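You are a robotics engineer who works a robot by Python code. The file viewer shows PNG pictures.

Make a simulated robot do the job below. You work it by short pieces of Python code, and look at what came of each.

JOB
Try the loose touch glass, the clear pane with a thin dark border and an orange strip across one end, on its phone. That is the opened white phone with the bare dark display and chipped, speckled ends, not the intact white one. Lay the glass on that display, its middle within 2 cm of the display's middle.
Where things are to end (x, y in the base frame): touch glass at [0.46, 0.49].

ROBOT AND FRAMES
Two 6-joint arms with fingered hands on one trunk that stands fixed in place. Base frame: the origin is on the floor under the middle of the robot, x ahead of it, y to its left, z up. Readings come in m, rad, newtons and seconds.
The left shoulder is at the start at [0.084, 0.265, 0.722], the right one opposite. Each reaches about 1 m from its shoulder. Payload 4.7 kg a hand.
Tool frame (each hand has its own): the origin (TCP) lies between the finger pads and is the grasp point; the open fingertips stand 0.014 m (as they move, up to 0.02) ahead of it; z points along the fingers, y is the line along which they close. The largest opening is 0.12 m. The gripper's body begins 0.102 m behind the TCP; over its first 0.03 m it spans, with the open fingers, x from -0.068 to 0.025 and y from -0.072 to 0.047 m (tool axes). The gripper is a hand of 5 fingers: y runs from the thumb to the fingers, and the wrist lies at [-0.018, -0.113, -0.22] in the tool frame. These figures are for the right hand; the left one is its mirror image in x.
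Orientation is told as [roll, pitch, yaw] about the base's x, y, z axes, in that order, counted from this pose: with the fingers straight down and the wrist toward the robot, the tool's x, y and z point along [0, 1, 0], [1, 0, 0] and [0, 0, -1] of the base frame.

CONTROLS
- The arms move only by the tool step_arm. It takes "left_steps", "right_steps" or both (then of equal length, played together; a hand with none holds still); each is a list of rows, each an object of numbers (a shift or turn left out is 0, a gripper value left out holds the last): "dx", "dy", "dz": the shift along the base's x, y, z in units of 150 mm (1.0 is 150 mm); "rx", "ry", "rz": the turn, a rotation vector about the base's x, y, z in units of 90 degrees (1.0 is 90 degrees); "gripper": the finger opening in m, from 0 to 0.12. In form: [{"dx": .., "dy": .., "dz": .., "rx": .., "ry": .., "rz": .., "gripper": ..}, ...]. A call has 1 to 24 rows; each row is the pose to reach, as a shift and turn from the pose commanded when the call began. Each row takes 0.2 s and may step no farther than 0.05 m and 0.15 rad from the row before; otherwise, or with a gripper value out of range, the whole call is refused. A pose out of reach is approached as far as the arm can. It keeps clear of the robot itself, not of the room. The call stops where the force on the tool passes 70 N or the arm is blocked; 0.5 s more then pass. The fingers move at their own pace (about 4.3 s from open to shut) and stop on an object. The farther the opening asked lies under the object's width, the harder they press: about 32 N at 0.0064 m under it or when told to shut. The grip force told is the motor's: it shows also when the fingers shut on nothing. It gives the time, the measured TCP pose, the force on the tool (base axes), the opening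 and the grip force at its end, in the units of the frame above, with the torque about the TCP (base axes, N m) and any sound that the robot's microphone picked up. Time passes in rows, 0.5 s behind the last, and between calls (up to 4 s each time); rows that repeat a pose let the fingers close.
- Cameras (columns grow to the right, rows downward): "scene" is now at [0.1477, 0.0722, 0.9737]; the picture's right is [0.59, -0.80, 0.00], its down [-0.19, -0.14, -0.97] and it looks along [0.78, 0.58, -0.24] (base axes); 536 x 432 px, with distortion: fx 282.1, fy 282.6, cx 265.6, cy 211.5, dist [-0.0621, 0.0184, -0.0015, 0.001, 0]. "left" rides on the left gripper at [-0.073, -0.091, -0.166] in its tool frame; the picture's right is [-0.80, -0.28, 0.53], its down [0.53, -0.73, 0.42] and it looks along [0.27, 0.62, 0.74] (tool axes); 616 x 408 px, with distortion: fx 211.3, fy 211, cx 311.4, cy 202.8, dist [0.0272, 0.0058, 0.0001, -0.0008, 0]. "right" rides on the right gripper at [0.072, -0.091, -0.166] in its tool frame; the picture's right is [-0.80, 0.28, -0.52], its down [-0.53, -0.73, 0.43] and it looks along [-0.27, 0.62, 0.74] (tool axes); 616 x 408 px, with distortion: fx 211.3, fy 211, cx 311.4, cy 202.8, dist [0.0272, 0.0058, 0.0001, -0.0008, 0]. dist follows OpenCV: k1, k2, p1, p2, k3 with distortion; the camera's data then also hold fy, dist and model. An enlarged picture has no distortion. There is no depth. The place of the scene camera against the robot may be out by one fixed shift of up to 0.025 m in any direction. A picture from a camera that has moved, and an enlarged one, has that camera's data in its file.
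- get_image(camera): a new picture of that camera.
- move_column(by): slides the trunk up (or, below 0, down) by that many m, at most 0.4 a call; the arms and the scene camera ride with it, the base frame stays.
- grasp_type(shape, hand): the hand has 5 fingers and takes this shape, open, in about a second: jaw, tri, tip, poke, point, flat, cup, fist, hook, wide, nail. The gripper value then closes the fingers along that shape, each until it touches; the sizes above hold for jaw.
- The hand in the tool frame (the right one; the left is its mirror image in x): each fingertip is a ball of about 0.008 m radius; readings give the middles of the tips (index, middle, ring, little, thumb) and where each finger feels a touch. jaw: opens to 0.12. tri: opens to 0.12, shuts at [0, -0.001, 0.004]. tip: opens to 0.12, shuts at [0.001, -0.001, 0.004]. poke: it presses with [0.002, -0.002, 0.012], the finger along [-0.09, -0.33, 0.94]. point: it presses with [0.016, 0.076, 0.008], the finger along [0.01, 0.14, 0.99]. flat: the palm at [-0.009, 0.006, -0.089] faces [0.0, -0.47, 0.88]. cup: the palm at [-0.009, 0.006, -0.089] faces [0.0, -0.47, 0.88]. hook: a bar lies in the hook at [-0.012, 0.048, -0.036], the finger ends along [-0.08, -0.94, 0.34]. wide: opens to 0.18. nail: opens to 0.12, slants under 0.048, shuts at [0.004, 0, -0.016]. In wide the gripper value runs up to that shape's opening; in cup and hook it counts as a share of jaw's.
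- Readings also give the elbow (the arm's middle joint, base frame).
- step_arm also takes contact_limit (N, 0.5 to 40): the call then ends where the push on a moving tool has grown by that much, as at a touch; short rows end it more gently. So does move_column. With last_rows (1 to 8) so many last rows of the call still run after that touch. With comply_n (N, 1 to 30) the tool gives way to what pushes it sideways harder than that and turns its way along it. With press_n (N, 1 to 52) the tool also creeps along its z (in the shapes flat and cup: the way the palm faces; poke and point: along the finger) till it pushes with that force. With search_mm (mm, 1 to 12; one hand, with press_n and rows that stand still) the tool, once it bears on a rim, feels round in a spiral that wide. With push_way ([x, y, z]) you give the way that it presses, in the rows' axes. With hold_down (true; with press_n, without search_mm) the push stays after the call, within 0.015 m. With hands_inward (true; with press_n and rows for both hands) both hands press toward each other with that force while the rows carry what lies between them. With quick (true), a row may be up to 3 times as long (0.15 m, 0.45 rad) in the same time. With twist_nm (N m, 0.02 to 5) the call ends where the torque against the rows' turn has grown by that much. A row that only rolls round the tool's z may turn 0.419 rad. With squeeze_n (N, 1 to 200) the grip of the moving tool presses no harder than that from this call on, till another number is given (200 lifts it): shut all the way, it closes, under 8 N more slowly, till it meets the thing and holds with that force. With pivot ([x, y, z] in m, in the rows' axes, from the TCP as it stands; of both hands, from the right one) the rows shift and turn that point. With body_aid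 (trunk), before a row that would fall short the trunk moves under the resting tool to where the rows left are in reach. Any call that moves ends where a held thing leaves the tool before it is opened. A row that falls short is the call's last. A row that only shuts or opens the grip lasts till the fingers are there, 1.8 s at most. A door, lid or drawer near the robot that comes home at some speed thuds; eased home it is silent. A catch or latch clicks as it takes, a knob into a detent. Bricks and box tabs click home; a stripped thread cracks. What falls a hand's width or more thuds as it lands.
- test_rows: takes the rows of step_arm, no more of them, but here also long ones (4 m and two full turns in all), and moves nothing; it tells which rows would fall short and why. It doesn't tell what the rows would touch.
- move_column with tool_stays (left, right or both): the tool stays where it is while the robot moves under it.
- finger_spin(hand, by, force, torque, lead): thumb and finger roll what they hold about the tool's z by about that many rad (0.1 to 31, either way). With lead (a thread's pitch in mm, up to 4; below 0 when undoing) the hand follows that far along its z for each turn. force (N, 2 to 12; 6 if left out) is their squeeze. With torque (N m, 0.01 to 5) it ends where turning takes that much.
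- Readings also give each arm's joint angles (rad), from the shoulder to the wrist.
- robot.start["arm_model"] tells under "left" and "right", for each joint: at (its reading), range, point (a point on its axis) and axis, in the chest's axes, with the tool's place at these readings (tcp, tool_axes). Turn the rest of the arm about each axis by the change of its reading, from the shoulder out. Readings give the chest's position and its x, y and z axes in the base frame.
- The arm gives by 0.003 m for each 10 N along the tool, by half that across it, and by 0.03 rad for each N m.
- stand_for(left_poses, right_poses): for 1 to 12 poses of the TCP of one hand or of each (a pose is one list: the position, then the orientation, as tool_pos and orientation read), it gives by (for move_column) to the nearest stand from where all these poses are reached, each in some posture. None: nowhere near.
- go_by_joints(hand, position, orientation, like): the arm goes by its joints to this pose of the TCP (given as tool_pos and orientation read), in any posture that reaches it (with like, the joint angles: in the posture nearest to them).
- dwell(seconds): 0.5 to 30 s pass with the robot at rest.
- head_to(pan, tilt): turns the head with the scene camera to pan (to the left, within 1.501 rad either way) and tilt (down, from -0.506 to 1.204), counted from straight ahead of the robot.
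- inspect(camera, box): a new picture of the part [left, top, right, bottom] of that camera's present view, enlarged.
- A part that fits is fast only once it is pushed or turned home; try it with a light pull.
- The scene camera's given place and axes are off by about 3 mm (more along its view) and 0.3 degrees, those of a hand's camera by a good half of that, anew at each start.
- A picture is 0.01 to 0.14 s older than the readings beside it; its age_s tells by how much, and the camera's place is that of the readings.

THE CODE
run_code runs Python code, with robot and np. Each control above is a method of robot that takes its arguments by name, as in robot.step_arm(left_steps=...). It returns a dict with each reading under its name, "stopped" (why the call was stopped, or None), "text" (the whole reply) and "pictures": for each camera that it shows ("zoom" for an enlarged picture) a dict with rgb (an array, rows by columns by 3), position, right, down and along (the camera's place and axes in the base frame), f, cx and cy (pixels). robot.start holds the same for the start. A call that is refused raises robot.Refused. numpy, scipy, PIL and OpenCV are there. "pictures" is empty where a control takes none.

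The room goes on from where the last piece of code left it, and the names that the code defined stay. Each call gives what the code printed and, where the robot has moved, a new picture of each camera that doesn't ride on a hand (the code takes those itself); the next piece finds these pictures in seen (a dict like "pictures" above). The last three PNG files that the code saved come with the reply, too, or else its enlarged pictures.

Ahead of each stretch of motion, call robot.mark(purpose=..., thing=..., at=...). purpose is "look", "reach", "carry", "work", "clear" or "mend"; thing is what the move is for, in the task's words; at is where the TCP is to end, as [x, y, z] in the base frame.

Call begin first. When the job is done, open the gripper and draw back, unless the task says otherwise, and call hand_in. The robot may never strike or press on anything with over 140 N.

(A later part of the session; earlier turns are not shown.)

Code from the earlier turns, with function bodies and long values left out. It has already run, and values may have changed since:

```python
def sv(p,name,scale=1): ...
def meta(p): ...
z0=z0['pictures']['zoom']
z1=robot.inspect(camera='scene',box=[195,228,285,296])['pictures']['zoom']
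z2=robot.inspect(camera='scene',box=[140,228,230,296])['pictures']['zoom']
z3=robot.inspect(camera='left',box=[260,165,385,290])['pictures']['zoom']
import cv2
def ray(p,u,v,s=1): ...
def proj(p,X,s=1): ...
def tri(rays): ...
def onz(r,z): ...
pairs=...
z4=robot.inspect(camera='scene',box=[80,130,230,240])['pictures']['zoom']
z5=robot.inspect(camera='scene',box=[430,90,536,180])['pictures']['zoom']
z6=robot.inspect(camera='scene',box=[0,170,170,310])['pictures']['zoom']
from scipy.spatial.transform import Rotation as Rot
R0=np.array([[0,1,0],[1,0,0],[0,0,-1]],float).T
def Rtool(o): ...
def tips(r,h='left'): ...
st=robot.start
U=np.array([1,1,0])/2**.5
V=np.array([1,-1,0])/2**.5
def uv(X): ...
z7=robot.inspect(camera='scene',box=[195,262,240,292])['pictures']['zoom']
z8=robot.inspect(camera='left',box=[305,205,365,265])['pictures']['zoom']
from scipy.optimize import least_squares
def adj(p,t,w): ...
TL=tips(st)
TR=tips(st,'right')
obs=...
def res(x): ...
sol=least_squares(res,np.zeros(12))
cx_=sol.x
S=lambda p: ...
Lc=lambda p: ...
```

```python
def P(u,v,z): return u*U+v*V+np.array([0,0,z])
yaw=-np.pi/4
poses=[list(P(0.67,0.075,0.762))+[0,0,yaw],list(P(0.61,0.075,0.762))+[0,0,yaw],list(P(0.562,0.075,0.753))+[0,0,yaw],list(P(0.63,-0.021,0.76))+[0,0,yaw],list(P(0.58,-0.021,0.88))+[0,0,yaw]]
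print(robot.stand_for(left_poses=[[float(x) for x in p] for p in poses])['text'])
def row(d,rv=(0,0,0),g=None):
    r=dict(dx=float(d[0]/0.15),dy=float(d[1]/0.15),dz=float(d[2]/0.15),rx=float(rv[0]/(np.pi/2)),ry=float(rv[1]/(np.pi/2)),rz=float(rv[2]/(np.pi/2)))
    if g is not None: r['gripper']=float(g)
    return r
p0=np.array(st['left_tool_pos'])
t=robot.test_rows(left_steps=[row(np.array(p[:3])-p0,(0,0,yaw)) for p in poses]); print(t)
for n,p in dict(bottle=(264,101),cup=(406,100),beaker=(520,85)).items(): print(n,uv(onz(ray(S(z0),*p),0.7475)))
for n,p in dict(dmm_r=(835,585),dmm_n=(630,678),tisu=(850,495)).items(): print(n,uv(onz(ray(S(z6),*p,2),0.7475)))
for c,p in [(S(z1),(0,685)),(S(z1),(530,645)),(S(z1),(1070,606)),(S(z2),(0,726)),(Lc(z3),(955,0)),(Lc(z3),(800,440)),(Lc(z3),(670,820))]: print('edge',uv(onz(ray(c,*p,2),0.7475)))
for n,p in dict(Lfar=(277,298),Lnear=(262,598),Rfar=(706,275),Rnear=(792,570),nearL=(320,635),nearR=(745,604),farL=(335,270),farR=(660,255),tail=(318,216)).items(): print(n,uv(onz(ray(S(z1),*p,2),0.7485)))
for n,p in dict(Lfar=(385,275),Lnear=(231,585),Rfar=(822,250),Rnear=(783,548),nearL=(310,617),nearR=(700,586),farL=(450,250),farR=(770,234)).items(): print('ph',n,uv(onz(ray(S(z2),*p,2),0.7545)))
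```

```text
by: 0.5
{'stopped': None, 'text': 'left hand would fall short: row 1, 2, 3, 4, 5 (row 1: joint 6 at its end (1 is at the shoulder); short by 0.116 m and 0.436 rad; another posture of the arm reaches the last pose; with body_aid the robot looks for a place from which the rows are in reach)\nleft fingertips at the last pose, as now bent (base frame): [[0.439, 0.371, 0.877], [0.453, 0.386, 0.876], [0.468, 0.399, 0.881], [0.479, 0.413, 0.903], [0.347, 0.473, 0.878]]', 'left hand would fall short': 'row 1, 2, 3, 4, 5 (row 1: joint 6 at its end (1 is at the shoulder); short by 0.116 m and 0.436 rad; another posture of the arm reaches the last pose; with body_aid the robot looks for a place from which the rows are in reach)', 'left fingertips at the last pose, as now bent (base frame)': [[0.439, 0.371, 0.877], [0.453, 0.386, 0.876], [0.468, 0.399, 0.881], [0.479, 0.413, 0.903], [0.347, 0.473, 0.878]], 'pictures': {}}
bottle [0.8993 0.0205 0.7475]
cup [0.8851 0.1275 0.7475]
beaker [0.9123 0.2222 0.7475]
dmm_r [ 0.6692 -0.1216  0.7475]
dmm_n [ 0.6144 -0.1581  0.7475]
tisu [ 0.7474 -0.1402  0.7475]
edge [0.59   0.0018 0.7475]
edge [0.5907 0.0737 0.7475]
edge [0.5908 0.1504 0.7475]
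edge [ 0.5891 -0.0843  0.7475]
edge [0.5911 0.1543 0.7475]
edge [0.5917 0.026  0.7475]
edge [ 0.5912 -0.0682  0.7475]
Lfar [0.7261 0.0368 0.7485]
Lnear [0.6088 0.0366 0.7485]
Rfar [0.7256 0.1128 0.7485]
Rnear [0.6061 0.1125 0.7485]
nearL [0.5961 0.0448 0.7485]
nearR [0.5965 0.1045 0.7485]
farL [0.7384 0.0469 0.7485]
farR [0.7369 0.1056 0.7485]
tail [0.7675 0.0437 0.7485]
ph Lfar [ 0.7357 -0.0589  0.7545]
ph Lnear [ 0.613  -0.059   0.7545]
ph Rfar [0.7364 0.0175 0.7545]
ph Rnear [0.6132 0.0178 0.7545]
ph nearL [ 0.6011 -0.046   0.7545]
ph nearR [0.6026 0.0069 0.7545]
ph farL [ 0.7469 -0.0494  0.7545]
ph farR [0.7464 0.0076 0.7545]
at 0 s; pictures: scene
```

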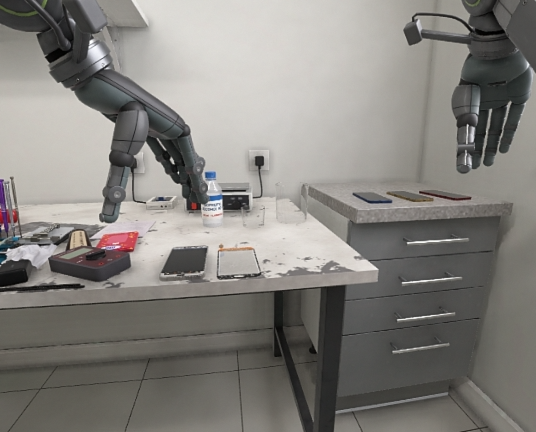

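```python
AM=robot.start['arm_model']
CH_p=np.array(st['chest position']); CH_R=np.array(st['chest axes']).T
def fk(h,q,dz=0,chest=None,allp=False):
    m=AM[h]; R=np.eye(3); t=np.zeros(3); pts=[]
    for i in range(7):
        a=np.array(m['axis'][i]); p=np.array(m['point'][i]); pts.append(R@p+t)
        if np.linalg.norm(a)<.5: continue
        Ri=Rot.from_rotvec(a/np.linalg.norm(a)*(q[i]-m['at'][i])).as_matrix()
        t=R@(p-Ri@p)+t; R=R@Ri
    cp,cR=(CH_p+[0,0,dz],CH_R) if chest is None else chest
    X=cp+cR@(R@np.array(m['tcp'])+t); RR=cR@R@np.array(m['tool_axes']).T
    if allp: return X,RR,np.array([cp+cR@p for p in pts])
    return X,RR
print(fk('left',st['left_joint angles'],allp=True))
idx=[0,1,3,4,5,6]
def ik(h,X,R,q0,dz=0,bounded=True):
    rg=np.array(AM[h]['range'])[idx]
    def f(x):
        q=np.zeros(7);q[idx]=x; a,b=fk(h,q,dz)
        return np.r_[a-X,0.3*Rot.from_matrix(b@R.T).as_rotvec()]
    x0=np.array(q0)[idx]
    s=least_squares(f,np.clip(x0,rg[:,0]+1e-4,rg[:,1]-1e-4),bounds=(rg[:,0],rg[:,1]),max_nfev=60) if bounded else least_squares(f,x0,max_nfev=60)
    q=np.zeros(7);q[idx]=s.x
    return q,np.linalg.norm(s.fun),np.min(np.r_[s.x-rg[:,0],rg[:,1]-s.x])
rng=np.random.default_rng(0)
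def allik(h,X,R,dz,n=14):
    rg=np.array(AM[h]['range']); out=[]
    for k in range(n):
        q,e,mg=ik(h,X,R,st[h+'_joint angles'] if k==0 else rng.uniform(rg[:,0],rg[:,1]),dz)
        if e<1e-3 and not any(np.abs(q-o[0]).max()<0.05 for o in out): out.append((q,mg))
    return out
import time;t0=time.time()
for dz in (-0.15,0,0.15,0.3,0.4,0.5,0.6):
    print('dz',dz)
    for p in (poses[0],poses[2],poses[3]):
        q,e,mg=ik('left',np.array(p[:3]),Rtool(p[3:]),st['left_joint angles'],dz,False); print('  ',np.round(q,2),round(e,4),round(mg,2))
print(time.time()-t0)
for h,yw in (('left',-45),('left',135),('right',135),('right',-45)):
    for dz in (0,0.2,0.4):
        print(h,yw,dz,[(list(np.round(q,2)),round(m,2)) for q,m in allik(h,np.array(poses[2][:3]),Rtool([0,0,np.radians(yw)]),dz,8)])
print(time.time()-t0)
```

```text
(array([0.363 , 0.4041, 0.8932]), array([[-0.0014,  1.    ,  0.0034],
       [ 1.    ,  0.0014,  0.0023],
       [ 0.0023,  0.0034, -1.    ]]), array([[ 0.07  ,  0.1905,  0.7183],
       [ 0.0842,  0.2645,  0.7233],
       [ 0.0448,  0.3579,  0.8016],
       [-0.0224,  0.5695,  1.0043],
       [ 0.0663,  0.5343,  1.0573],
       [ 0.2487,  0.4213,  1.1131],
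       [ 0.282 ,  0.4214,  1.0694]]))
dz -0.15
   [-0.13  2.67  0.    1.4   0.06  1.22 -4.13] 0.0 -1.13
   [ 0.16  2.66  0.    1.75 -0.04  1.07 -3.91] 0.0 -0.91
   [ 0.27  2.38  0.    1.59 -0.34  1.31 -3.84] 0.0 -0.83
dz 0
   [ 0.94  1.3   0.    1.84 -1.34  1.79 -3.13] 0.0 -0.13
   [ 0.1   2.46  0.    2.11 -0.33  0.68 -3.78] 0.0 -0.78
   [ 0.47  1.92  0.    1.92 -0.87  1.29 -3.45] 0.0188 -0.45
dz 0.15
   [ 0.54  1.32  0.    2.01 -1.45  1.47 -3.23] 0.0 -0.23
   [ 0.5   1.38  0.    2.35 -1.47  1.38 -2.91] 0.0 0.09
   [ 0.04  1.92  0.    2.09 -1.    0.89 -3.54] 0.033 -0.54
dz 0.3
   [ 0.28  1.12  0.    2.04 -1.7   1.38 -3.36] 0.0 -0.35
   [ 0.2   1.07  0.    2.37 -1.83  1.42 -3.08] 0.0 -0.08
   [-0.24  1.69  0.    2.18 -1.38  0.7  -3.5 ] 0.0 -0.49
dz 0.4
   [ 0.17  0.94  0.    1.97 -1.87  1.35 -3.51] 0.0 -0.51
   [ 0.06  0.83  0.    2.28 -2.03  1.44 -3.31] 0.0 -0.31
   [-0.16  1.25  0.    2.11 -1.69  0.99 -3.53] 0.0 -0.53
dz 0.5
   [ 0.1   0.76  0.    1.83 -2.    1.3  -3.71] 0.0 -0.71
   [-0.05  0.63  0.    2.12 -2.18  1.38 -3.57] 0.0 -0.57
   [-0.17  0.97  0.    1.97 -1.85  1.08 -3.72] 0.0 -0.72
dz 0.6
   [ 0.07  0.62  0.    1.62 -2.08  1.21 -3.94] 0.0 -0.93
   [-0.1   0.48  0.    1.9  -2.26  1.26 -3.83] 0.0 -0.83
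   [-0.16  0.76  0.    1.77 -1.94  1.08 -3.96] 0.0 -0.96
0.28319311141967773
left -45 0 [([np.float64(0.95), np.float64(1.37), np.float64(0.0), np.float64(2.16), np.float64(-1.23), np.float64(1.67), np.float64(-2.82)], np.float64(0.18)), ([np.float64(0.1), np.float64(2.46), np.float64(0.0), np.float64(2.11), np.float64(-0.33), np.float64(0.68), np.float64(2.5)], np.float64(0.1))]
left -45 0.2 [([np.float64(0.39), np.float64(1.3), np.float64(0.0), np.float64(2.38), np.float64(-1.59), np.float64(1.37), np.float64(-2.94)], np.float64(0.06)), ([np.float64(-0.44), np.float64(2.53), np.float64(0.0), np.float64(2.33), np.float64(-2.43), np.float64(-0.12), np.float64(-1.95)], np.float64(0.04)), ([np.float64(0.39), np.float64(1.3), np.float64(0.0), np.float64(2.38), np.float64(1.55), np.float64(-1.37), np.float64(0.2)], np.float64(0.14)), ([np.float64(-0.44), np.float64(2.53), np.float64(0.0), np.float64(2.33), np.float64(0.71), np.float64(0.12), np.float64(1.19)], np.float64(0.04))]
left -45 0.4 [([np.float64(0.06), np.float64(0.83), np.float64(0.0), np.float64(2.28), np.float64(1.11), np.float64(-1.44), np.float64(-0.17)], np.float64(0.23))]
left 135 0 []
left 135 0.2 []
left 135 0.4 []
right 135 0 [([np.float64(1.92), np.float64(-0.38), np.float64(0.0), np.float64(0.63), np.float64(1.22), np.float64(-1.91), np.float64(-0.97)], np.float64(0.02)), ([np.float64(1.92), np.float64(-0.38), np.float64(0.0), np.float64(0.63), np.float64(-1.92), np.float64(1.91), np.float64(2.17)], np.float64(0.02))]
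right 135 0.2 []
right 135 0.4 []
right -45 0 []
right -45 0.2 []
right -45 0.4 []
2.50545334815979
at 0 s; pictures: none, as the robot has not moved
```

```python
def Rt(yawd,tiltd):  # tilt about tool y
    return Rtool([0,0,np.radians(yawd)])@Rot.from_euler('y',tiltd,degrees=True).as_matrix()
G=P(0.566,0.075,0.753); PL=P(0.633,-0.021,0.760); D0=P(0.67,0.075,0.762)
def fmt(s): return ' | '.join(str(np.round(q[idx],2))+' m%.2f'%m for q,m in s)
for tilt in (-30,-20,-10,0,10,20,30):
    print('tilt',tilt,'tool z in uv',uv(Rt(-45,tilt)[:,2]))
    for dz in (-0.1,0,0.1,0.2,0.3,0.4):
        a=[s for s in allik('left',G,Rt(-45,tilt),dz,10) if s[0][5]>0 and s[0][6]<0]
        b=[s for s in allik('left',PL,Rt(-45,tilt),dz,10) if s[0][5]>0 and s[0][6]<0]
        if a and b: print('  dz',dz,'G',fmt(a),' PL',fmt(b))
print('flipped')
for dz in (0.2,0.25,0.3,0.35,0.4,0.5):
    print(dz)
    for X in (D0,G,PL,PL+[0,0,0.03],P(0.58,-0.021,0.86)):
        q,e,m=ik('left',X,Rt(-45,0),[0.06,0.83,0,2.28,1.11,-1.44,-0.17],dz); print('   ',np.round(q[idx],2),round(e,4),round(m,2),'elbow',uv(fk('left',q,dz,allp=True)[2][3]))
```

```text
tilt -30 tool z in uv [-0.5   -0.    -0.866]
  dz -0.1 G [ 1.11  1.25  1.73 -0.94  1.83 -2.66] m0.18  PL [ 0.98  1.47  1.5  -0.81  1.92 -2.98] m0.02
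tilt -20 tool z in uv [-0.342  -0.     -0.9397]
tilt -10 tool z in uv [-0.1736 -0.     -0.9848]
tilt 0 tool z in uv [ 0.  0. -1.]
tilt 10 tool z in uv [ 0.1736  0.     -0.9848]
tilt 20 tool z in uv [ 0.342   0.     -0.9397]
tilt 30 tool z in uv [ 0.5    0.    -0.866]
flipped
0.2
    [ 0.44  1.27  2.04  1.61 -1.42 -0.12] 0.0 0.48 elbow [ 0.6176 -0.3197  0.8297]
    [ 0.39  1.3   2.37  1.56 -1.37  0.19] 0.0 0.15 elbow [ 0.6112 -0.3334  0.8333]
    [-0.12  1.92  2.12  2.1  -0.73 -0.45] 0.0249 0.4 elbow [ 0.5445 -0.4005  1.0612]
    [-0.02  1.92  2.09  2.13 -0.83 -0.43] 0.03 0.42 elbow [ 0.5441 -0.3996  1.0642]
    [ 0.28  1.92  2.19  2.12 -1.04 -0.17] 0.0456 0.32 elbow [ 0.5415 -0.3983  1.0732]
0.25
    [ 0.35  1.2   2.05  1.53 -1.39 -0.16] 0.0 0.47 elbow [ 0.6048 -0.323   0.8426]
    [ 0.29  1.19  2.37  1.44 -1.39  0.13] 0.0 0.14 elbow [ 0.5947 -0.3336  0.8314]
    [-0.28  1.92  2.15  2.05 -0.57 -0.5 ] 0.0113 0.36 elbow [ 0.5448 -0.4024  1.1063]
    [-0.18  1.92  2.13  2.08 -0.66 -0.47] 0.0202 0.38 elbow [ 0.5447 -0.4012  1.1092]
    [ 0.11  1.92  2.25  2.03 -0.88 -0.18] 0.0447 0.27 elbow [ 0.5433 -0.3988  1.118 ]
0.3
    [ 0.28  1.12  2.04  1.44 -1.38 -0.22] 0.0 0.47 elbow [ 0.5884 -0.3224  0.8526]
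    [ 0.21  1.07  2.36  1.32 -1.41  0.05] 0.0 0.15 elbow [ 0.5697 -0.3316  0.8275]
    [-0.23  1.68  2.17  1.76 -0.71 -0.36] 0.0 0.34 elbow [ 0.5444 -0.4342  1.0586]
    [-0.34  1.92  2.16  2.03 -0.5  -0.52] 0.004 0.35 elbow [ 0.5447 -0.4033  1.1545]
    [-0.07  1.92  2.29  1.92 -0.72 -0.18] 0.0374 0.22 elbow [ 0.5444 -0.4001  1.1623]
0.35
    [ 0.22  1.03  2.01  1.35 -1.37 -0.29] 0.0 0.5 elbow [ 0.568  -0.319   0.8627]
    [ 0.13  0.95  2.32  1.21 -1.43 -0.05] 0.0 0.19 elbow [ 0.537  -0.328   0.8272]
    [-0.17  1.43  2.15  1.57 -0.89 -0.34] 0.0 0.37 elbow [ 0.5354 -0.4399  1.0069]
    [-0.19  1.56  2.16  1.67 -0.8  -0.34] 0.0 0.35 elbow [ 0.5423 -0.4392  1.0622]
    [-0.26  1.92  2.31  1.8  -0.55 -0.19] 0.0235 0.2 elbow [ 0.5448 -0.4022  1.2066]
0.4
    [ 0.17  0.94  1.97  1.27 -1.35 -0.37] 0.0 0.54 elbow [ 0.5447 -0.313   0.8753]
    [ 0.06  0.83  2.27  1.12 -1.43 -0.17] 0.0 0.24 elbow [ 0.4997 -0.3229  0.8341]
    [-0.16  1.25  2.1   1.46 -0.99 -0.4 ] 0.0 0.41 elbow [ 0.5169 -0.4334  0.9829]
    [-0.16  1.36  2.13  1.52 -0.94 -0.36] 0.0 0.38 elbow [ 0.5289 -0.4381  1.0252]
    [-0.44  1.92  2.32  1.67 -0.38 -0.19] 0.0028 0.19 elbow [ 0.5444 -0.4049  1.2515]
0.5
    [ 0.1   0.76  1.83  1.14 -1.3  -0.57] 0.0 0.68 elbow [ 0.4956 -0.2948  0.9141]
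    [-0.04  0.63  2.11  0.97 -1.37 -0.44] 0.0 0.4 elbow [ 0.426  -0.3074  0.873 ]
    [-0.16  0.97  1.96  1.3  -1.08 -0.59] 0.0 0.55 elbow [ 0.4679 -0.4062  0.9762]
    [-0.16  1.05  2.01  1.34 -1.07 -0.52] 0.0 0.5 elbow [ 0.4831 -0.4158  1.0034]
    [-0.24  1.26  2.26  1.34 -0.95 -0.25] 0.0 0.25 elbow [ 0.5031 -0.448   1.0874]
at 0 s; pictures: none, as the robot has not moved
```

```python
qa=np.array(st['left_joint angles'])
for zt in (0.82,):
    qb,e,m=ik('left',P(0.665,0.075,zt),Rt(-45,0),[0.06,0.83,0,2.28,1.11,-1.44,-0.17],0.4); print(qb,e,m)
    A=fk('left',qa,0.4)[0];B=fk('left',qb,0.4)[0]
    for s in np.linspace(0,1,11):
        X,R,pts=fk('left',qa+(qb-qa)*s,0.4,allp=True)
        d=(B-A)/np.linalg.norm(B-A)
        print(round(s,1),uv(X),'z',uv(R[:,2]),'elbow',uv(pts[3]),'wrist',uv(pts[5]),'off',round(np.linalg.norm(np.cross(X-A,d)),3))
print(robot.stand_for(left_poses=[[float(x) for x in list(X)+[0,0,yaw]] for X in (D0,G,PL,PL+[0,0,0.03])])['text'])
z9=robot.inspect(camera='scene',box=[0,0,300,230])['pictures']['zoom']; sv(z9,'z9.png',2)
print('wall',uv(onz(ray(S(z4),200,556,2),0.7475)))
```

```text
[ 0.2244  1.0431  0.      2.034   1.3604 -1.3664 -0.2604] 2.3417224712827954e-08 0.4792926048165458
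0.0 [ 0.5424 -0.0291  1.2932] z [ 0.004   0.0008 -1.    ] elbow [ 0.3869 -0.4186  1.4043] wrist [ 0.4738 -0.122   1.5131] off 0.0
0.1 [0.5081 0.0563 1.3042] z [-0.3735  0.3751 -0.8484] elbow [ 0.4381 -0.415   1.3762] wrist [ 0.5192 -0.116   1.4827] off 0.093
0.2 [0.4949 0.112  1.3544] z [-0.6591  0.626  -0.4168] elbow [ 0.4841 -0.4094  1.3408] wrist [ 0.5609 -0.109   1.4466] off 0.156
0.3 [0.5278 0.1368 1.4151] z [-0.6779  0.7191  0.1527] elbow [ 0.5239 -0.4021  1.2989] wrist [ 0.5979 -0.1013  1.4053] off 0.188
0.4 [0.6093 0.138  1.4486] z [-0.3764  0.6762  0.6334] elbow [ 0.5564 -0.3934  1.2514] wrist [ 0.6296 -0.093   1.3595] off 0.218
0.5 [0.7174 0.1269 1.4251] z [0.14  0.555 0.82 ] elbow [ 0.5809 -0.3836  1.1994] wrist [ 0.6553 -0.0843  1.3101] off 0.264
0.6 [0.8152 0.1138 1.3357] z [0.6536 0.4177 0.6312] elbow [ 0.5967 -0.3728  1.1442] wrist [ 0.6745 -0.0754  1.2578] off 0.306
0.7 [0.8672 0.1044 1.1966] z [0.9412 0.3026 0.1503] elbow [ 0.6036 -0.3611  1.0872] wrist [ 0.687  -0.0664  1.2036] off 0.305
0.8 [0.8537 0.0983 1.0414] z [ 0.8835  0.2123 -0.4176] elbow [ 0.6014 -0.3486  1.0296] wrist [ 0.6925 -0.0572  1.1486] off 0.245
0.9 [0.7784 0.0907 0.9072] z [ 0.516   0.1219 -0.8479] elbow [ 0.5903 -0.3352  0.9728] wrist [ 0.6911 -0.0479  1.0938] off 0.134
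1.0 [0.665 0.075 0.82 ] z [-0.  0. -1.] elbow [ 0.5704 -0.321   0.9184] wrist [ 0.6829 -0.0385  1.0402] off 0.0
by: 0.4
wall [ 1.3151 -0.4096  0.7475]
at 0 s; pictures: scene, z9.png
```

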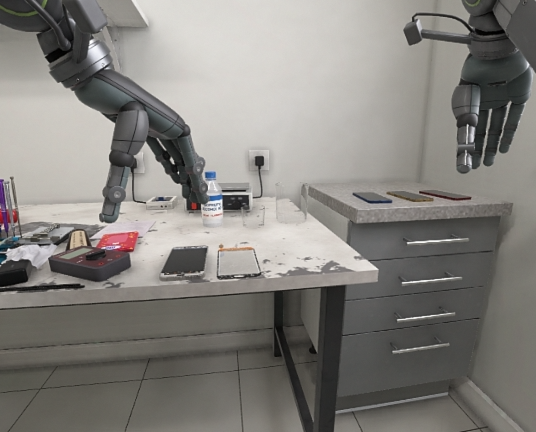

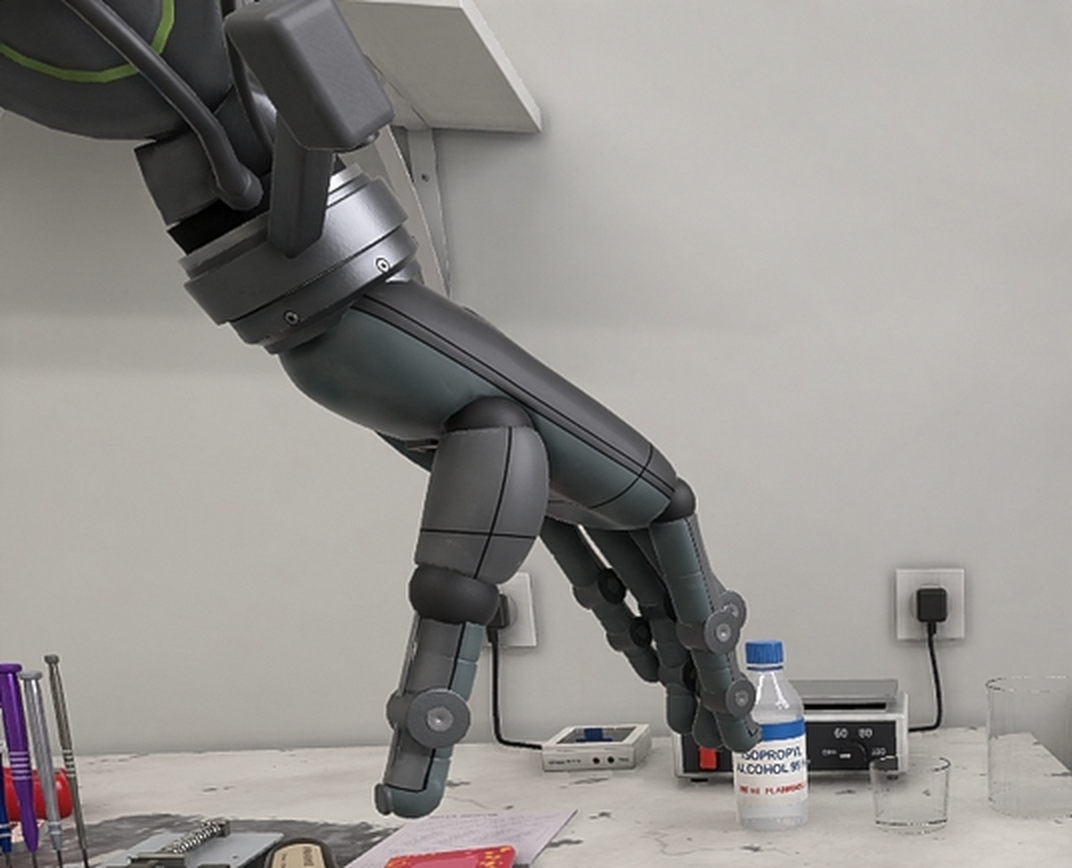

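```python
def show(r):
    print('t',r['t'],'stop',r['stopped'],'uvz',uv(np.array(r['left_tool_pos'])),'ori',r['left_orientation'],'F',r['left_wrist_force'],'T',r['left_ft_torque'],'w',r['left_width'],'gf',r['left_gripper_force'])
    print(' q',r['left_joint angles'],'chest',r['chest position'])
    print(' tips tool',r['left_fingertips']); print(' tips uvz',np.array([uv(x) for x in tips(r)]).round(4).tolist())
    print(' other',{k:v for k,v in r.items() if k not in st})
A1=P(0.63,0.075,0.85)
robot.mark(purpose='reach',thing='touch glass',at=[float(x) for x in D0])
r=robot.move_column(by=0.4); show(r)
robot.mark(purpose='look',thing='touch glass and phone',at=[float(x) for x in r['left_tool_pos']])
r=robot.head_to(pan=0.72,tilt=0.85); show(r)
```

```text
t 5.4 stop None uvz [ 0.5466 -0.029   1.2888] ori [-0.001, 0.001, 0.001] F [0.2, 0.1, -0.1] T [-0.01, -0.03, 0.0] w 0.1195 gf 0.1
 q [0.696, 2.374, 0.0, 2.061, -0.883, 1.272, -2.578] chest [0.0024, 0.0024, 1.1165]
 tips tool [[-0.0064, 0.0677, 0.004], [0.0129, 0.0677, 0.0048], [0.0336, 0.0686, 0.0002], [0.0508, 0.0677, -0.022], [-0.0001, -0.0694, 0.0029]]
 tips uvz [[0.59, 0.0234, 1.2847], [0.6036, 0.0097, 1.2839], [0.6189, -0.0043, 1.2885], [0.6304, -0.0171, 1.3107], [0.4974, -0.0779, 1.286]]
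 other {}
t 6.8 stop None uvz [ 0.5469 -0.029   1.2891] ori [-0.001, 0.001, 0.001] F [0.7, -0.3, -0.3] T [0.01, -0.02, 0.0] w 0.1195 gf 0.3
 q [0.696, 2.374, 0.0, 2.061, -0.881, 1.272, -2.58] chest [0.0025, 0.0026, 1.1166]
 tips tool [[-0.0064, 0.0677, 0.004], [0.0129, 0.0677, 0.0048], [0.0336, 0.0686, 0.0002], [0.0508, 0.0677, -0.022], [-0.0001, -0.0694, 0.0029]]
 tips uvz [[0.5903, 0.0234, 1.285], [0.6039, 0.0097, 1.2842], [0.6192, -0.0043, 1.2888], [0.6307, -0.0171, 1.311], [0.4977, -0.0779, 1.2863]]
 other {}
at 7 s; pictures: scene
```

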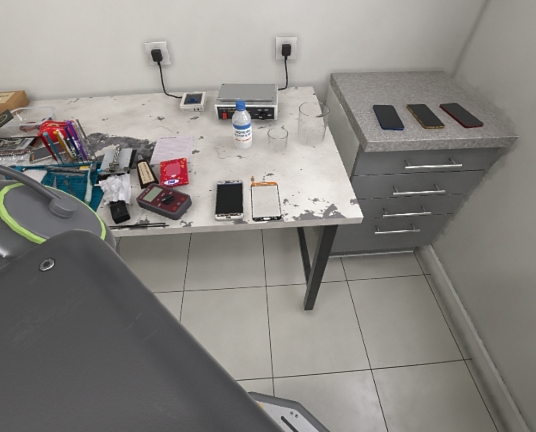

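```python
s1=seen['scene']; print(meta(s1))
y1=robot.inspect(camera='scene',box=[205,165,295,238])['pictures']['zoom']; sv(y1,'y1.png',2)
y2=robot.inspect(camera='scene',box=[0,80,210,240])['pictures']['zoom']; sv(y2,'y2.png',2)
y3=robot.inspect(camera='scene',box=[170,70,380,240])['pictures']['zoom']; sv(y3,'y3.png',2)
for X in [P(0.6098,0.1102,0.7485),P(0.6086,0.0393,0.7485),P(0.7245,0.1103,0.7485),P(0.7245,0.0395,0.7485)]: print(proj(S(y1),X,2))
```

```text
{'position': array([0.1253, 0.0655, 1.3056]), 'right': array([ 0.6592, -0.7519, -0.0003]), 'down': array([-0.5676, -0.4973, -0.6562]), 'along': array([ 0.4932,  0.4327, -0.7546]), 'f': 282.1, 'cx': 265.6, 'cy': 211.5, 'fy': 282.6, 'dist': array([-0.0621,  0.0184, -0.0015,  0.001 ,  0.    ]), 'model': 'radial', 'age_s': 0.132}
[899.8775 593.4161]
[571.3694 614.1758]
[853.0812 228.063 ]
[555.8603 241.6855]
at 7 s; pictures: y1.png, y2.png, y3.png
```

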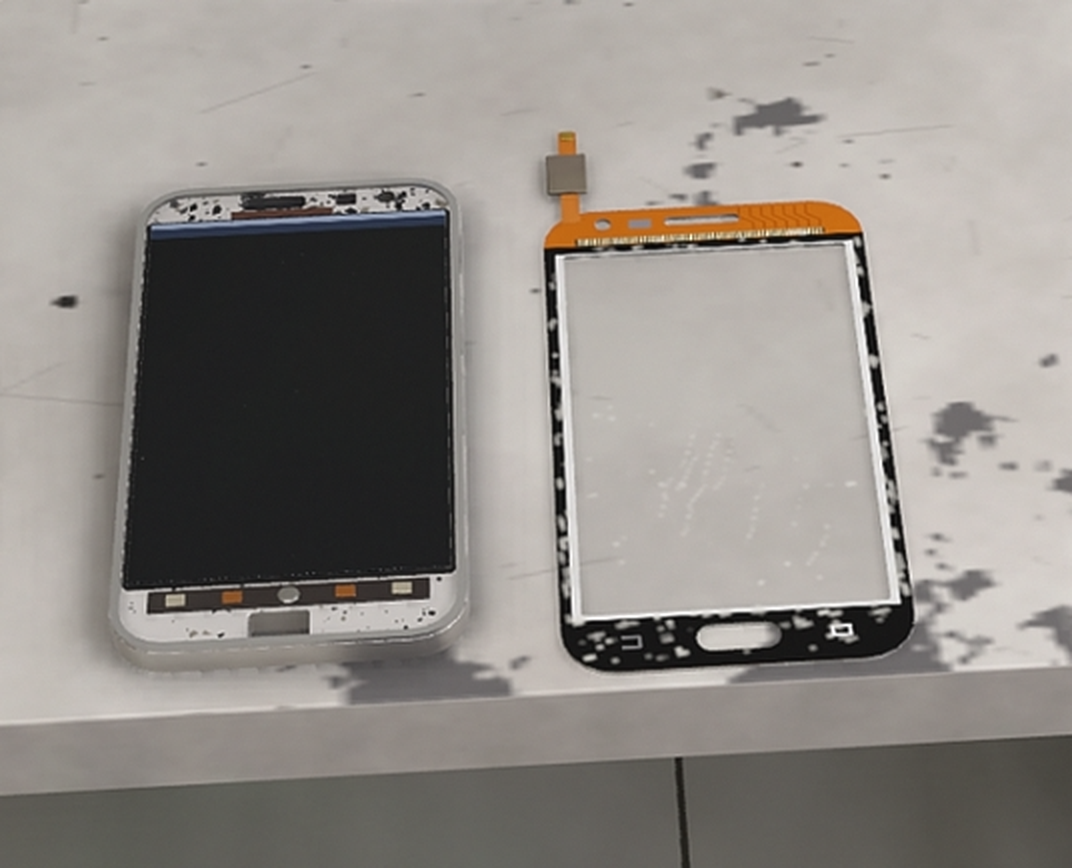

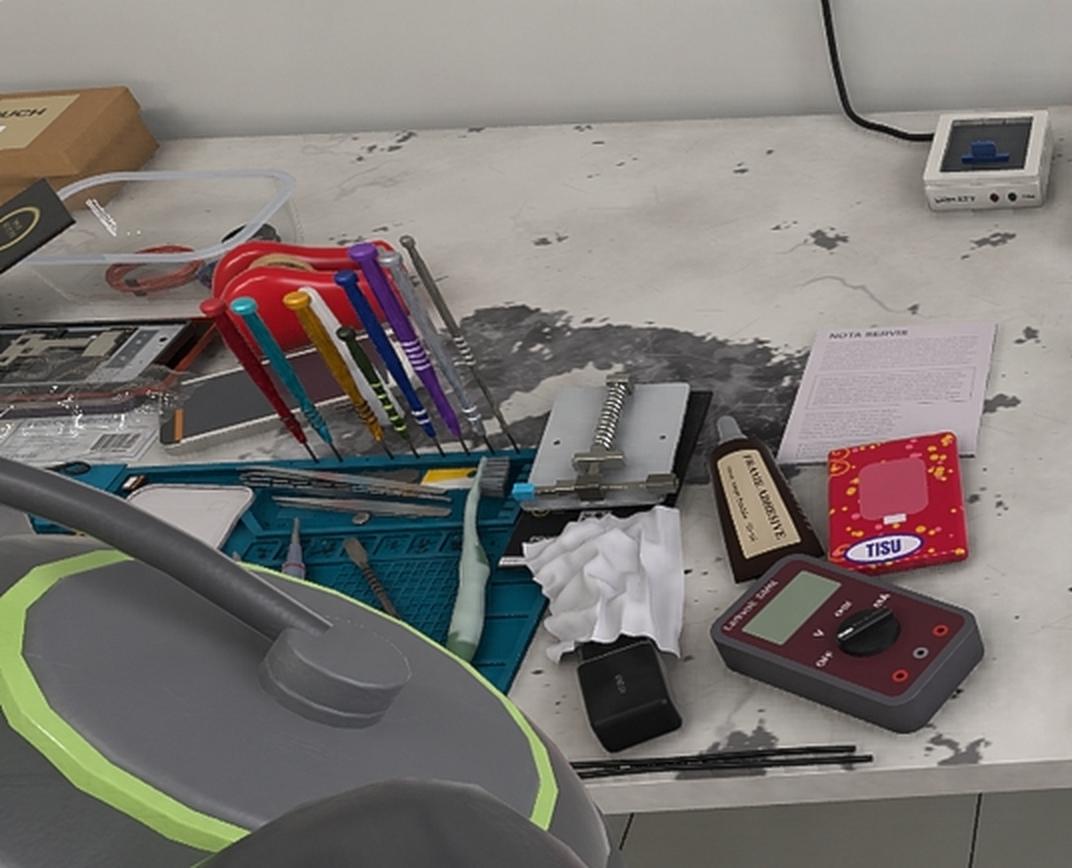

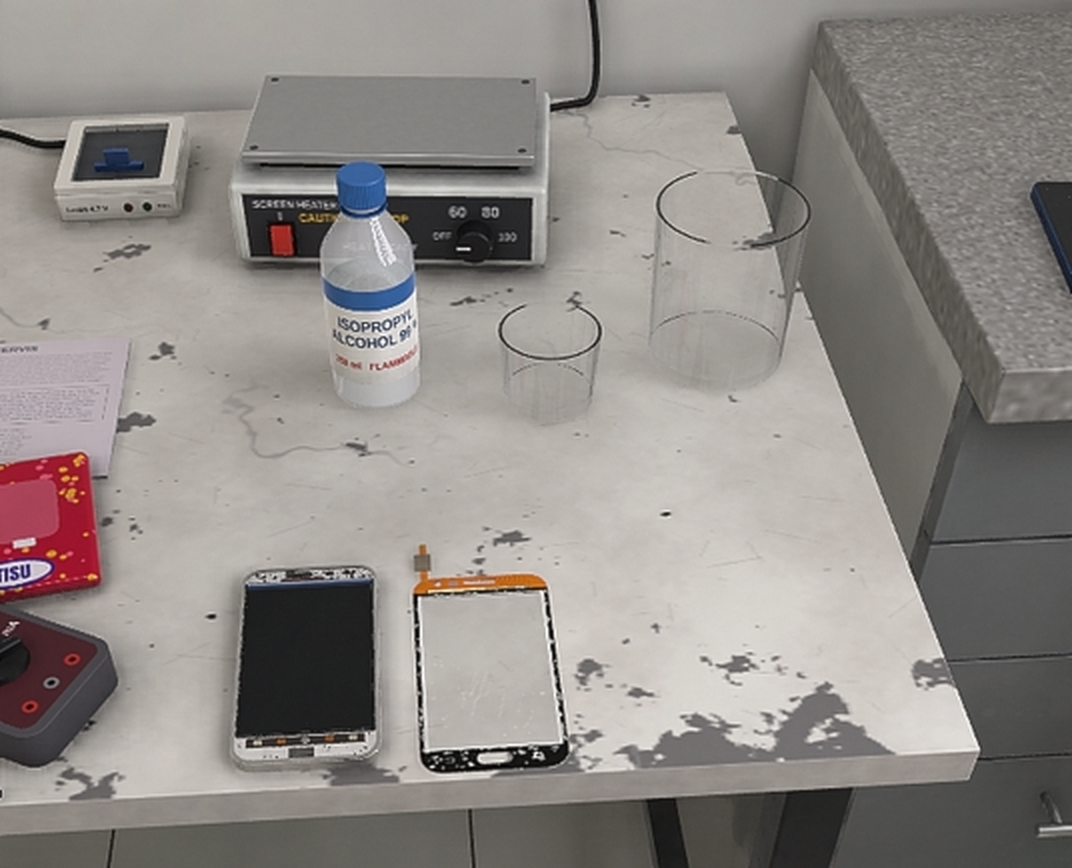

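```python
A1=P(0.635,0.075,0.85)
qb,e,m=ik('left',A1,Rt(-45,0),[0.06,0.83,0,2.28,1.11,-1.44,-0.17],0.4); print(qb,e,m)
robot.mark(purpose='reach',thing='touch glass',at=[float(x) for x in D0])
r=robot.grasp_type(shape='tri',hand='left'); show(r)
try:
    r=robot.go_by_joints(hand='left',position=[float(x) for x in A1],orientation=[0,0,float(yaw)],like=[float(x) for x in qb]); show(r)
    l1=robot.get_image(camera='left')['pictures']['left']; sv(l1,'l1.png',2)
except robot.Refused as ex: print('refused',ex)
```

```text
[ 0.234   1.1     0.      2.146   1.3881 -1.3677 -0.1368] 3.079411807063433e-14 0.36722605717396695
t 7.8 stop None uvz [ 0.5467 -0.0291  1.2893] ori [-0.001, 0.001, 0.003] F [0.3, -0.9, 0.3] T [0.03, 0.04, -0.01] w 0.1184 gf 0.1
 q [0.696, 2.375, 0.0, 2.061, -0.881, 1.272, -2.578] chest [0.0025, 0.0026, 1.1166]
 tips tool [[-0.0104, 0.0675, 0.0037], [0.0099, 0.068, 0.0049], [0.0303, -0.0076, -0.063], [0.043, -0.0108, -0.0657], [0.0009, -0.0691, 0.002]]
 tips uvz [[0.5873, 0.0258, 1.2855], [0.6019, 0.0118, 1.2843], [0.5628, -0.056, 1.3523], [0.5695, -0.0672, 1.355], [0.4984, -0.0785, 1.2874]]
 other {}
t 15.5 stop None uvz [0.6348 0.0756 0.8505] ori [-0.003, -0.001, -0.789] F [0.1, 0.0, -0.3] T [0.04, 0.03, -0.02] w 0.1184 gf 0.2
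 q [0.234, 1.11, 0.0, 2.162, 1.393, -1.365, -0.124] chest [0.0042, 0.003, 1.1175]
 tips tool [[-0.0104, 0.0675, 0.0037], [0.0099, 0.068, 0.0049], [0.0305, -0.0079, -0.0658], [0.0424, -0.0093, -0.0723], [0.0009, -0.0691, 0.002]]
 tips uvz [[0.6241, 0.1431, 0.8469], [0.6444, 0.1436, 0.8456], [0.6655, 0.0677, 0.9162], [0.6774, 0.0664, 0.9227], [0.6359, 0.0065, 0.8484]]
 other {}
at 16 s; pictures: scene, l1.png
```

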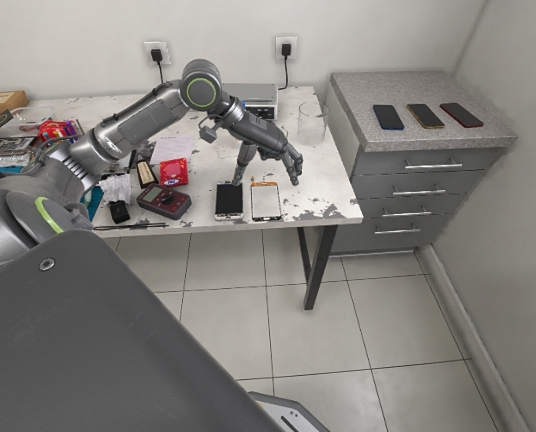

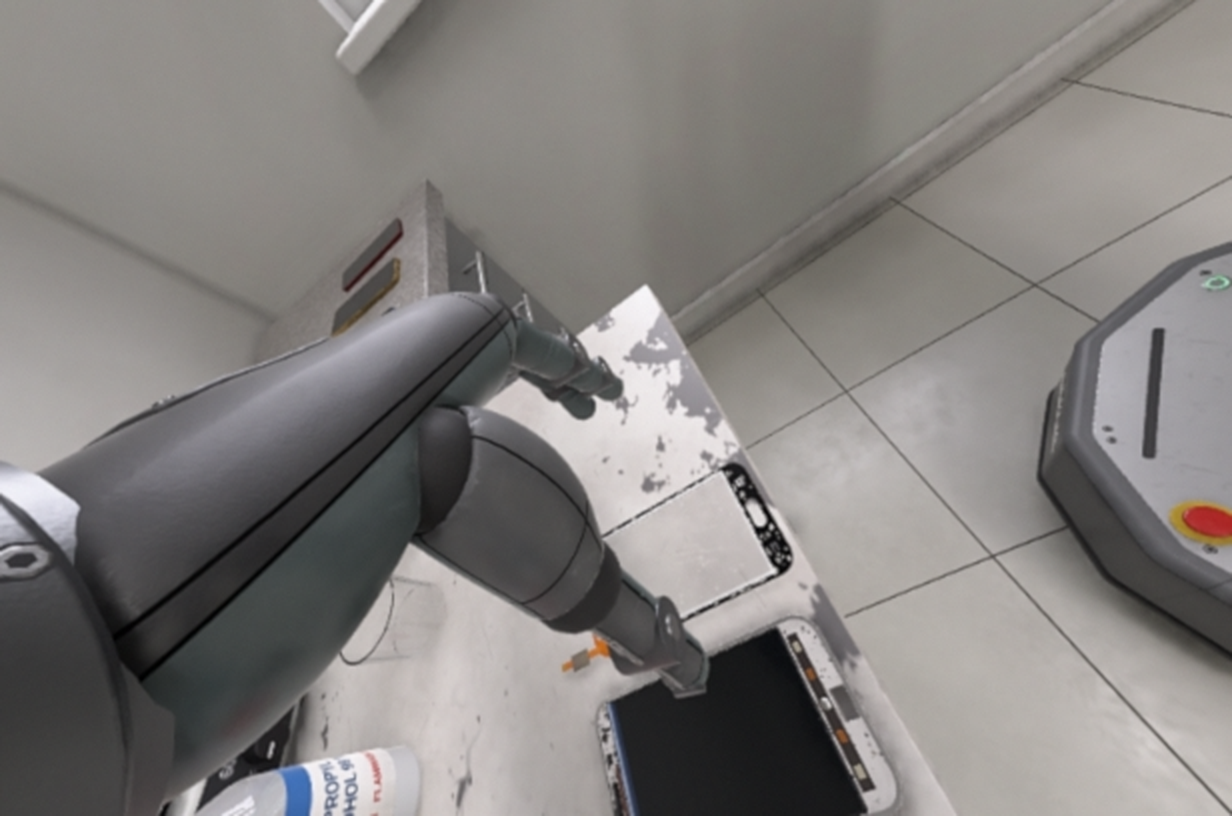

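```python
x1=robot.inspect(camera='left',box=[270,215,470,408])['pictures']['zoom']; sv(x1,'x1.png',2)
cmd=A1.copy()
def ease(n): 
    s=np.arange(1,n+1)/n; return s*s*(3-2*s)
T=P(0.674,0.075,0.775)
rows=[row((T-cmd)*s,g=0.034) for s in ease(15)]
print(robot.test_rows(left_steps=rows)['text'])
r=robot.step_arm(left_steps=rows); cmd=T.copy(); show(r)
l2=robot.get_image(camera='left')['pictures']['left']; sv(l2,'l2.png',2)
y4=robot.inspect(camera='scene',box=[205,160,305,245])['pictures']['zoom']; sv(y4,'y4.png',2); r4=r
```

```text
every row is in reach
left fingertips at the last pose, as now bent (base frame): [[0.571, 0.368, 0.771], [0.585, 0.383, 0.77], [0.545, 0.45, 0.841], [0.553, 0.461, 0.848], [0.481, 0.472, 0.773]]
t 19.0 stop None uvz [0.6748 0.0743 0.7734] ori [-0.003, -0.001, -0.79] F [0.1, 0.4, -0.6] T [-0.01, 0.01, -0.02] w 0.0337 gf 0.1
 q [0.183, 0.97, 0.0, 1.986, 1.302, -1.353, -0.347] chest [0.0042, 0.003, 1.1175]
 tips tool [[-0.0097, 0.0241, 0.0056], [0.0094, 0.0262, 0.0042], [0.0305, -0.0079, -0.0658], [0.0424, -0.0093, -0.0723], [0.0004, -0.0255, 0.004]]
 tips uvz [[0.665, 0.0984, 0.7679], [0.6841, 0.1006, 0.7692], [0.7055, 0.0665, 0.8391], [0.7175, 0.0651, 0.8456], [0.6753, 0.0488, 0.7694]]
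 other {"left joints allow a turn about the tool's z of": [1.047, -1.396]}
at 19 s; pictures: scene, x1.png, l2.png, y4.png
```

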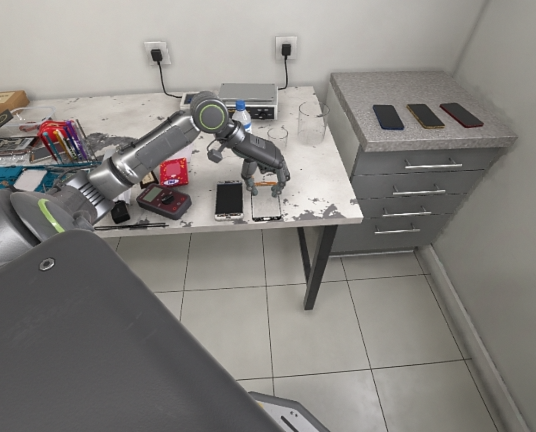

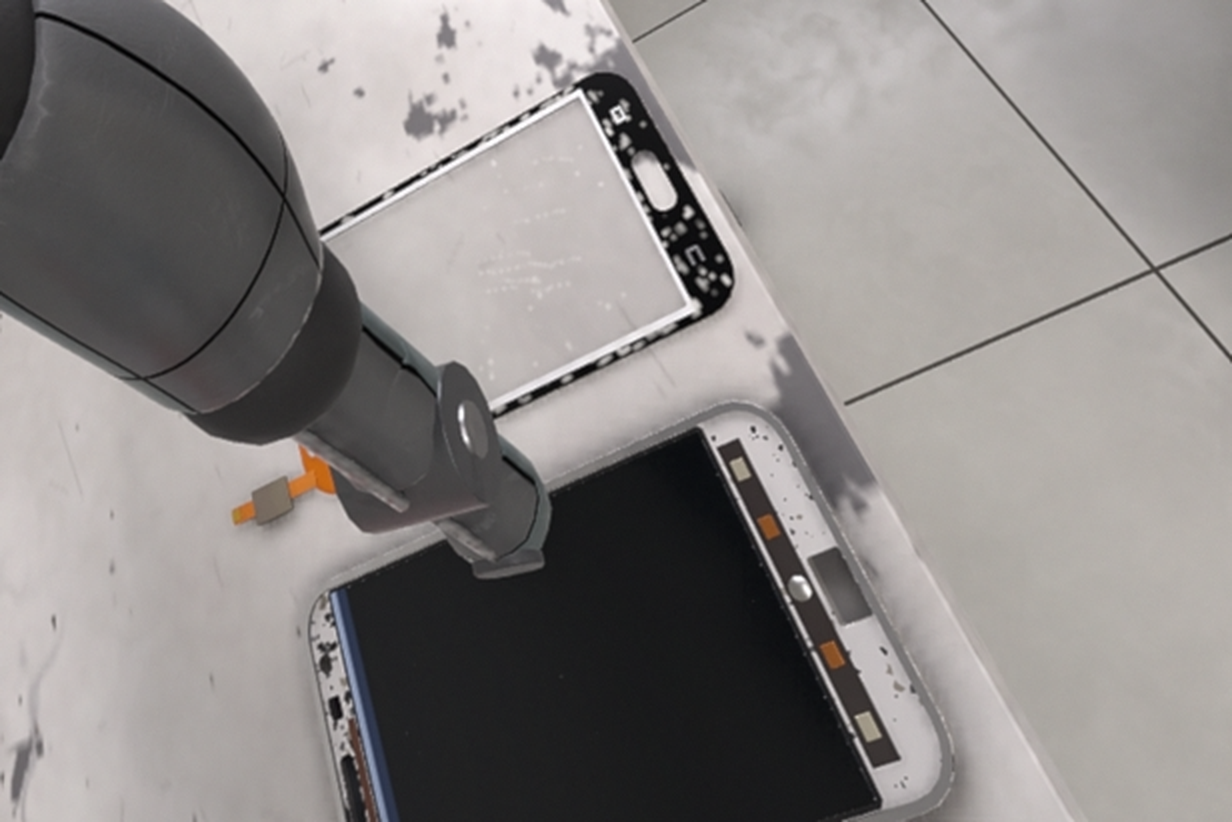

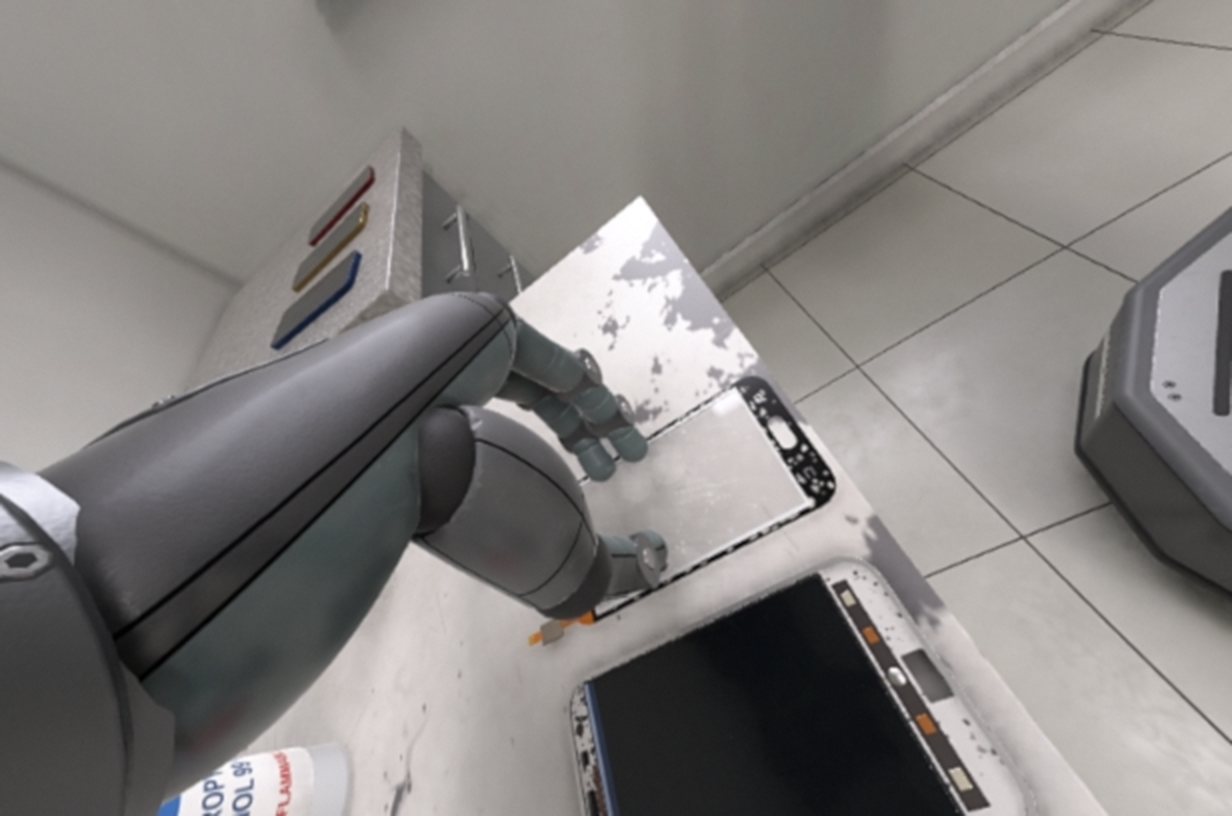

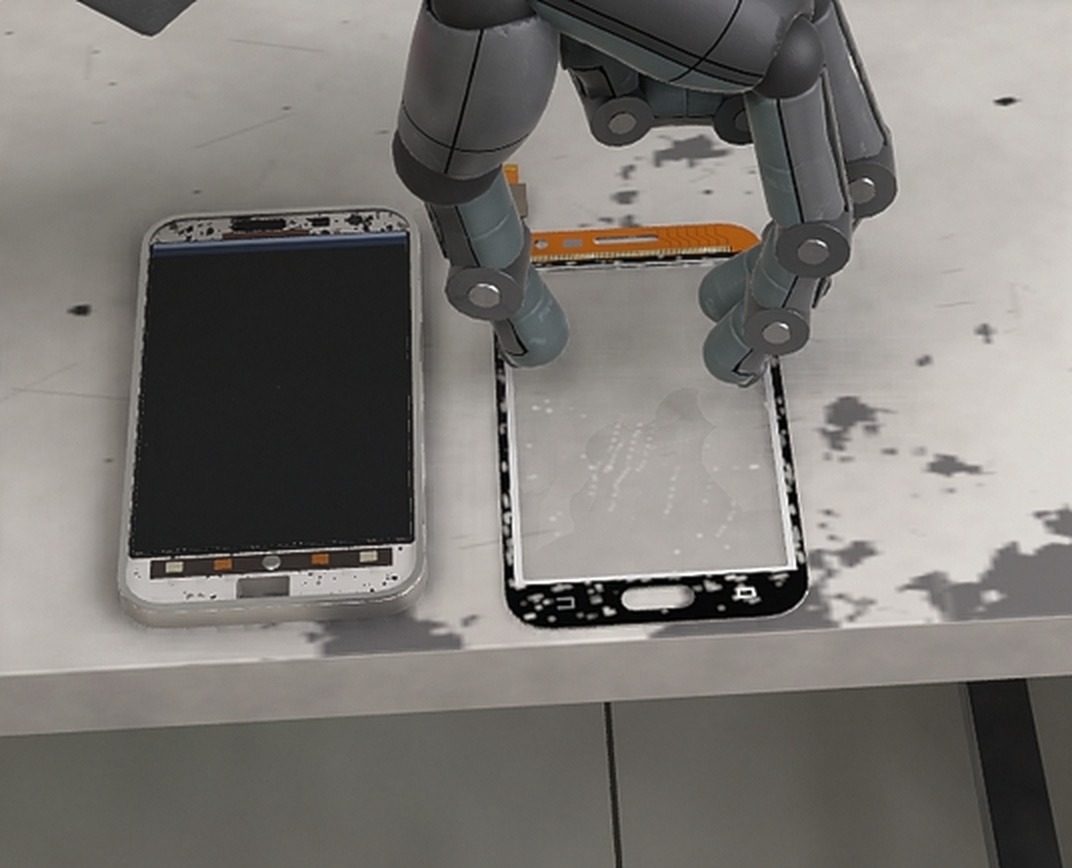

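```python
x2=robot.inspect(camera='left',box=[270,175,480,375])['pictures']['zoom']; sv(x2,'x2.png',2)
m3={'g_in_nearR':[(z3,839,132),(x1,581,90),(l2,734,386)],'g_in_nearL':[(z3,756,375),(x1,699,309),(l2,812,503)],'icon':[(z3,846,182),(x1,619,114),(l2,760,396)],'p_btn':[(z3,638,586),(x1,799,589),(l2,897,675)],'p_o1':[(z3,654,539),(x1,769,526),(l2,871,635)],'p_w2':[(z3,601,681),(x1,868,727),(l2,960,778)]}
for k,v in m3.items():
    X,e=tri([ray(*a,2) for a in v]); print(k,uv(X),np.round(e,4))
rows=[row((0,0,-0.002*k)) for k in range(1,10)]
r=robot.step_arm(left_steps=rows,contact_limit=3); show(r); rtouch=r
x3=robot.inspect(camera='left',box=[270,165,480,345])['pictures']['zoom']; sv(x3,'x3.png',2)
```

```text
g_in_nearR [0.6091 0.1103 0.7514] [0.0009 0.0002 0.0009]
g_in_nearL [0.6083 0.0402 0.7499] [0.0013 0.0005 0.001 ]
icon [0.6016 0.0962 0.7526] [0.0016 0.0008 0.0008]
p_btn [ 0.616  -0.0203  0.7553] [0.0014 0.0004 0.001 ]
p_o1 [ 0.616  -0.0083  0.7559] [0.0014 0.0006 0.0007]
p_w2 [ 0.6161 -0.0447  0.7554] [0.0013 0.0004 0.0009]
t 20.9 stop stopped in row 7 (left hand): the force on the tool changed by as much as was asked; the commanded pose now lies on the row's line, as far along as the tool got uvz [0.6749 0.0742 0.7651] ori [-0.005, 0.001, -0.789] F [-0.8, -0.7, 1.4] T [0.06, 0.06, 0.02] w 0.0334 gf 0.1
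 q [0.178, 0.951, 0.0, 1.976, 1.285, -1.358, -0.361] chest [0.0042, 0.0029, 1.1175]
 tips tool [[-0.0097, 0.0241, 0.0056], [0.0094, 0.0262, 0.0042], [0.0305, -0.0079, -0.0658], [0.0424, -0.0093, -0.0723], [0.0004, -0.0255, 0.004]]
 tips uvz [[0.665, 0.0983, 0.7595], [0.6841, 0.1005, 0.7608], [0.7057, 0.0665, 0.8308], [0.7177, 0.0652, 0.8372], [0.6753, 0.0487, 0.7611]]
 other {'left_touch': [None, None, None, None, [-0.0055, -0.0301, 0.0149]], "left joints allow a turn about the tool's z of": [1.047, -1.396], 'stopped in row 7 (left hand)': "the force on the tool changed by as much as was asked; the commanded pose now lies on the row's line, as far along as the tool got"}
at 21 s; pictures: scene, x2.png, x3.png
```

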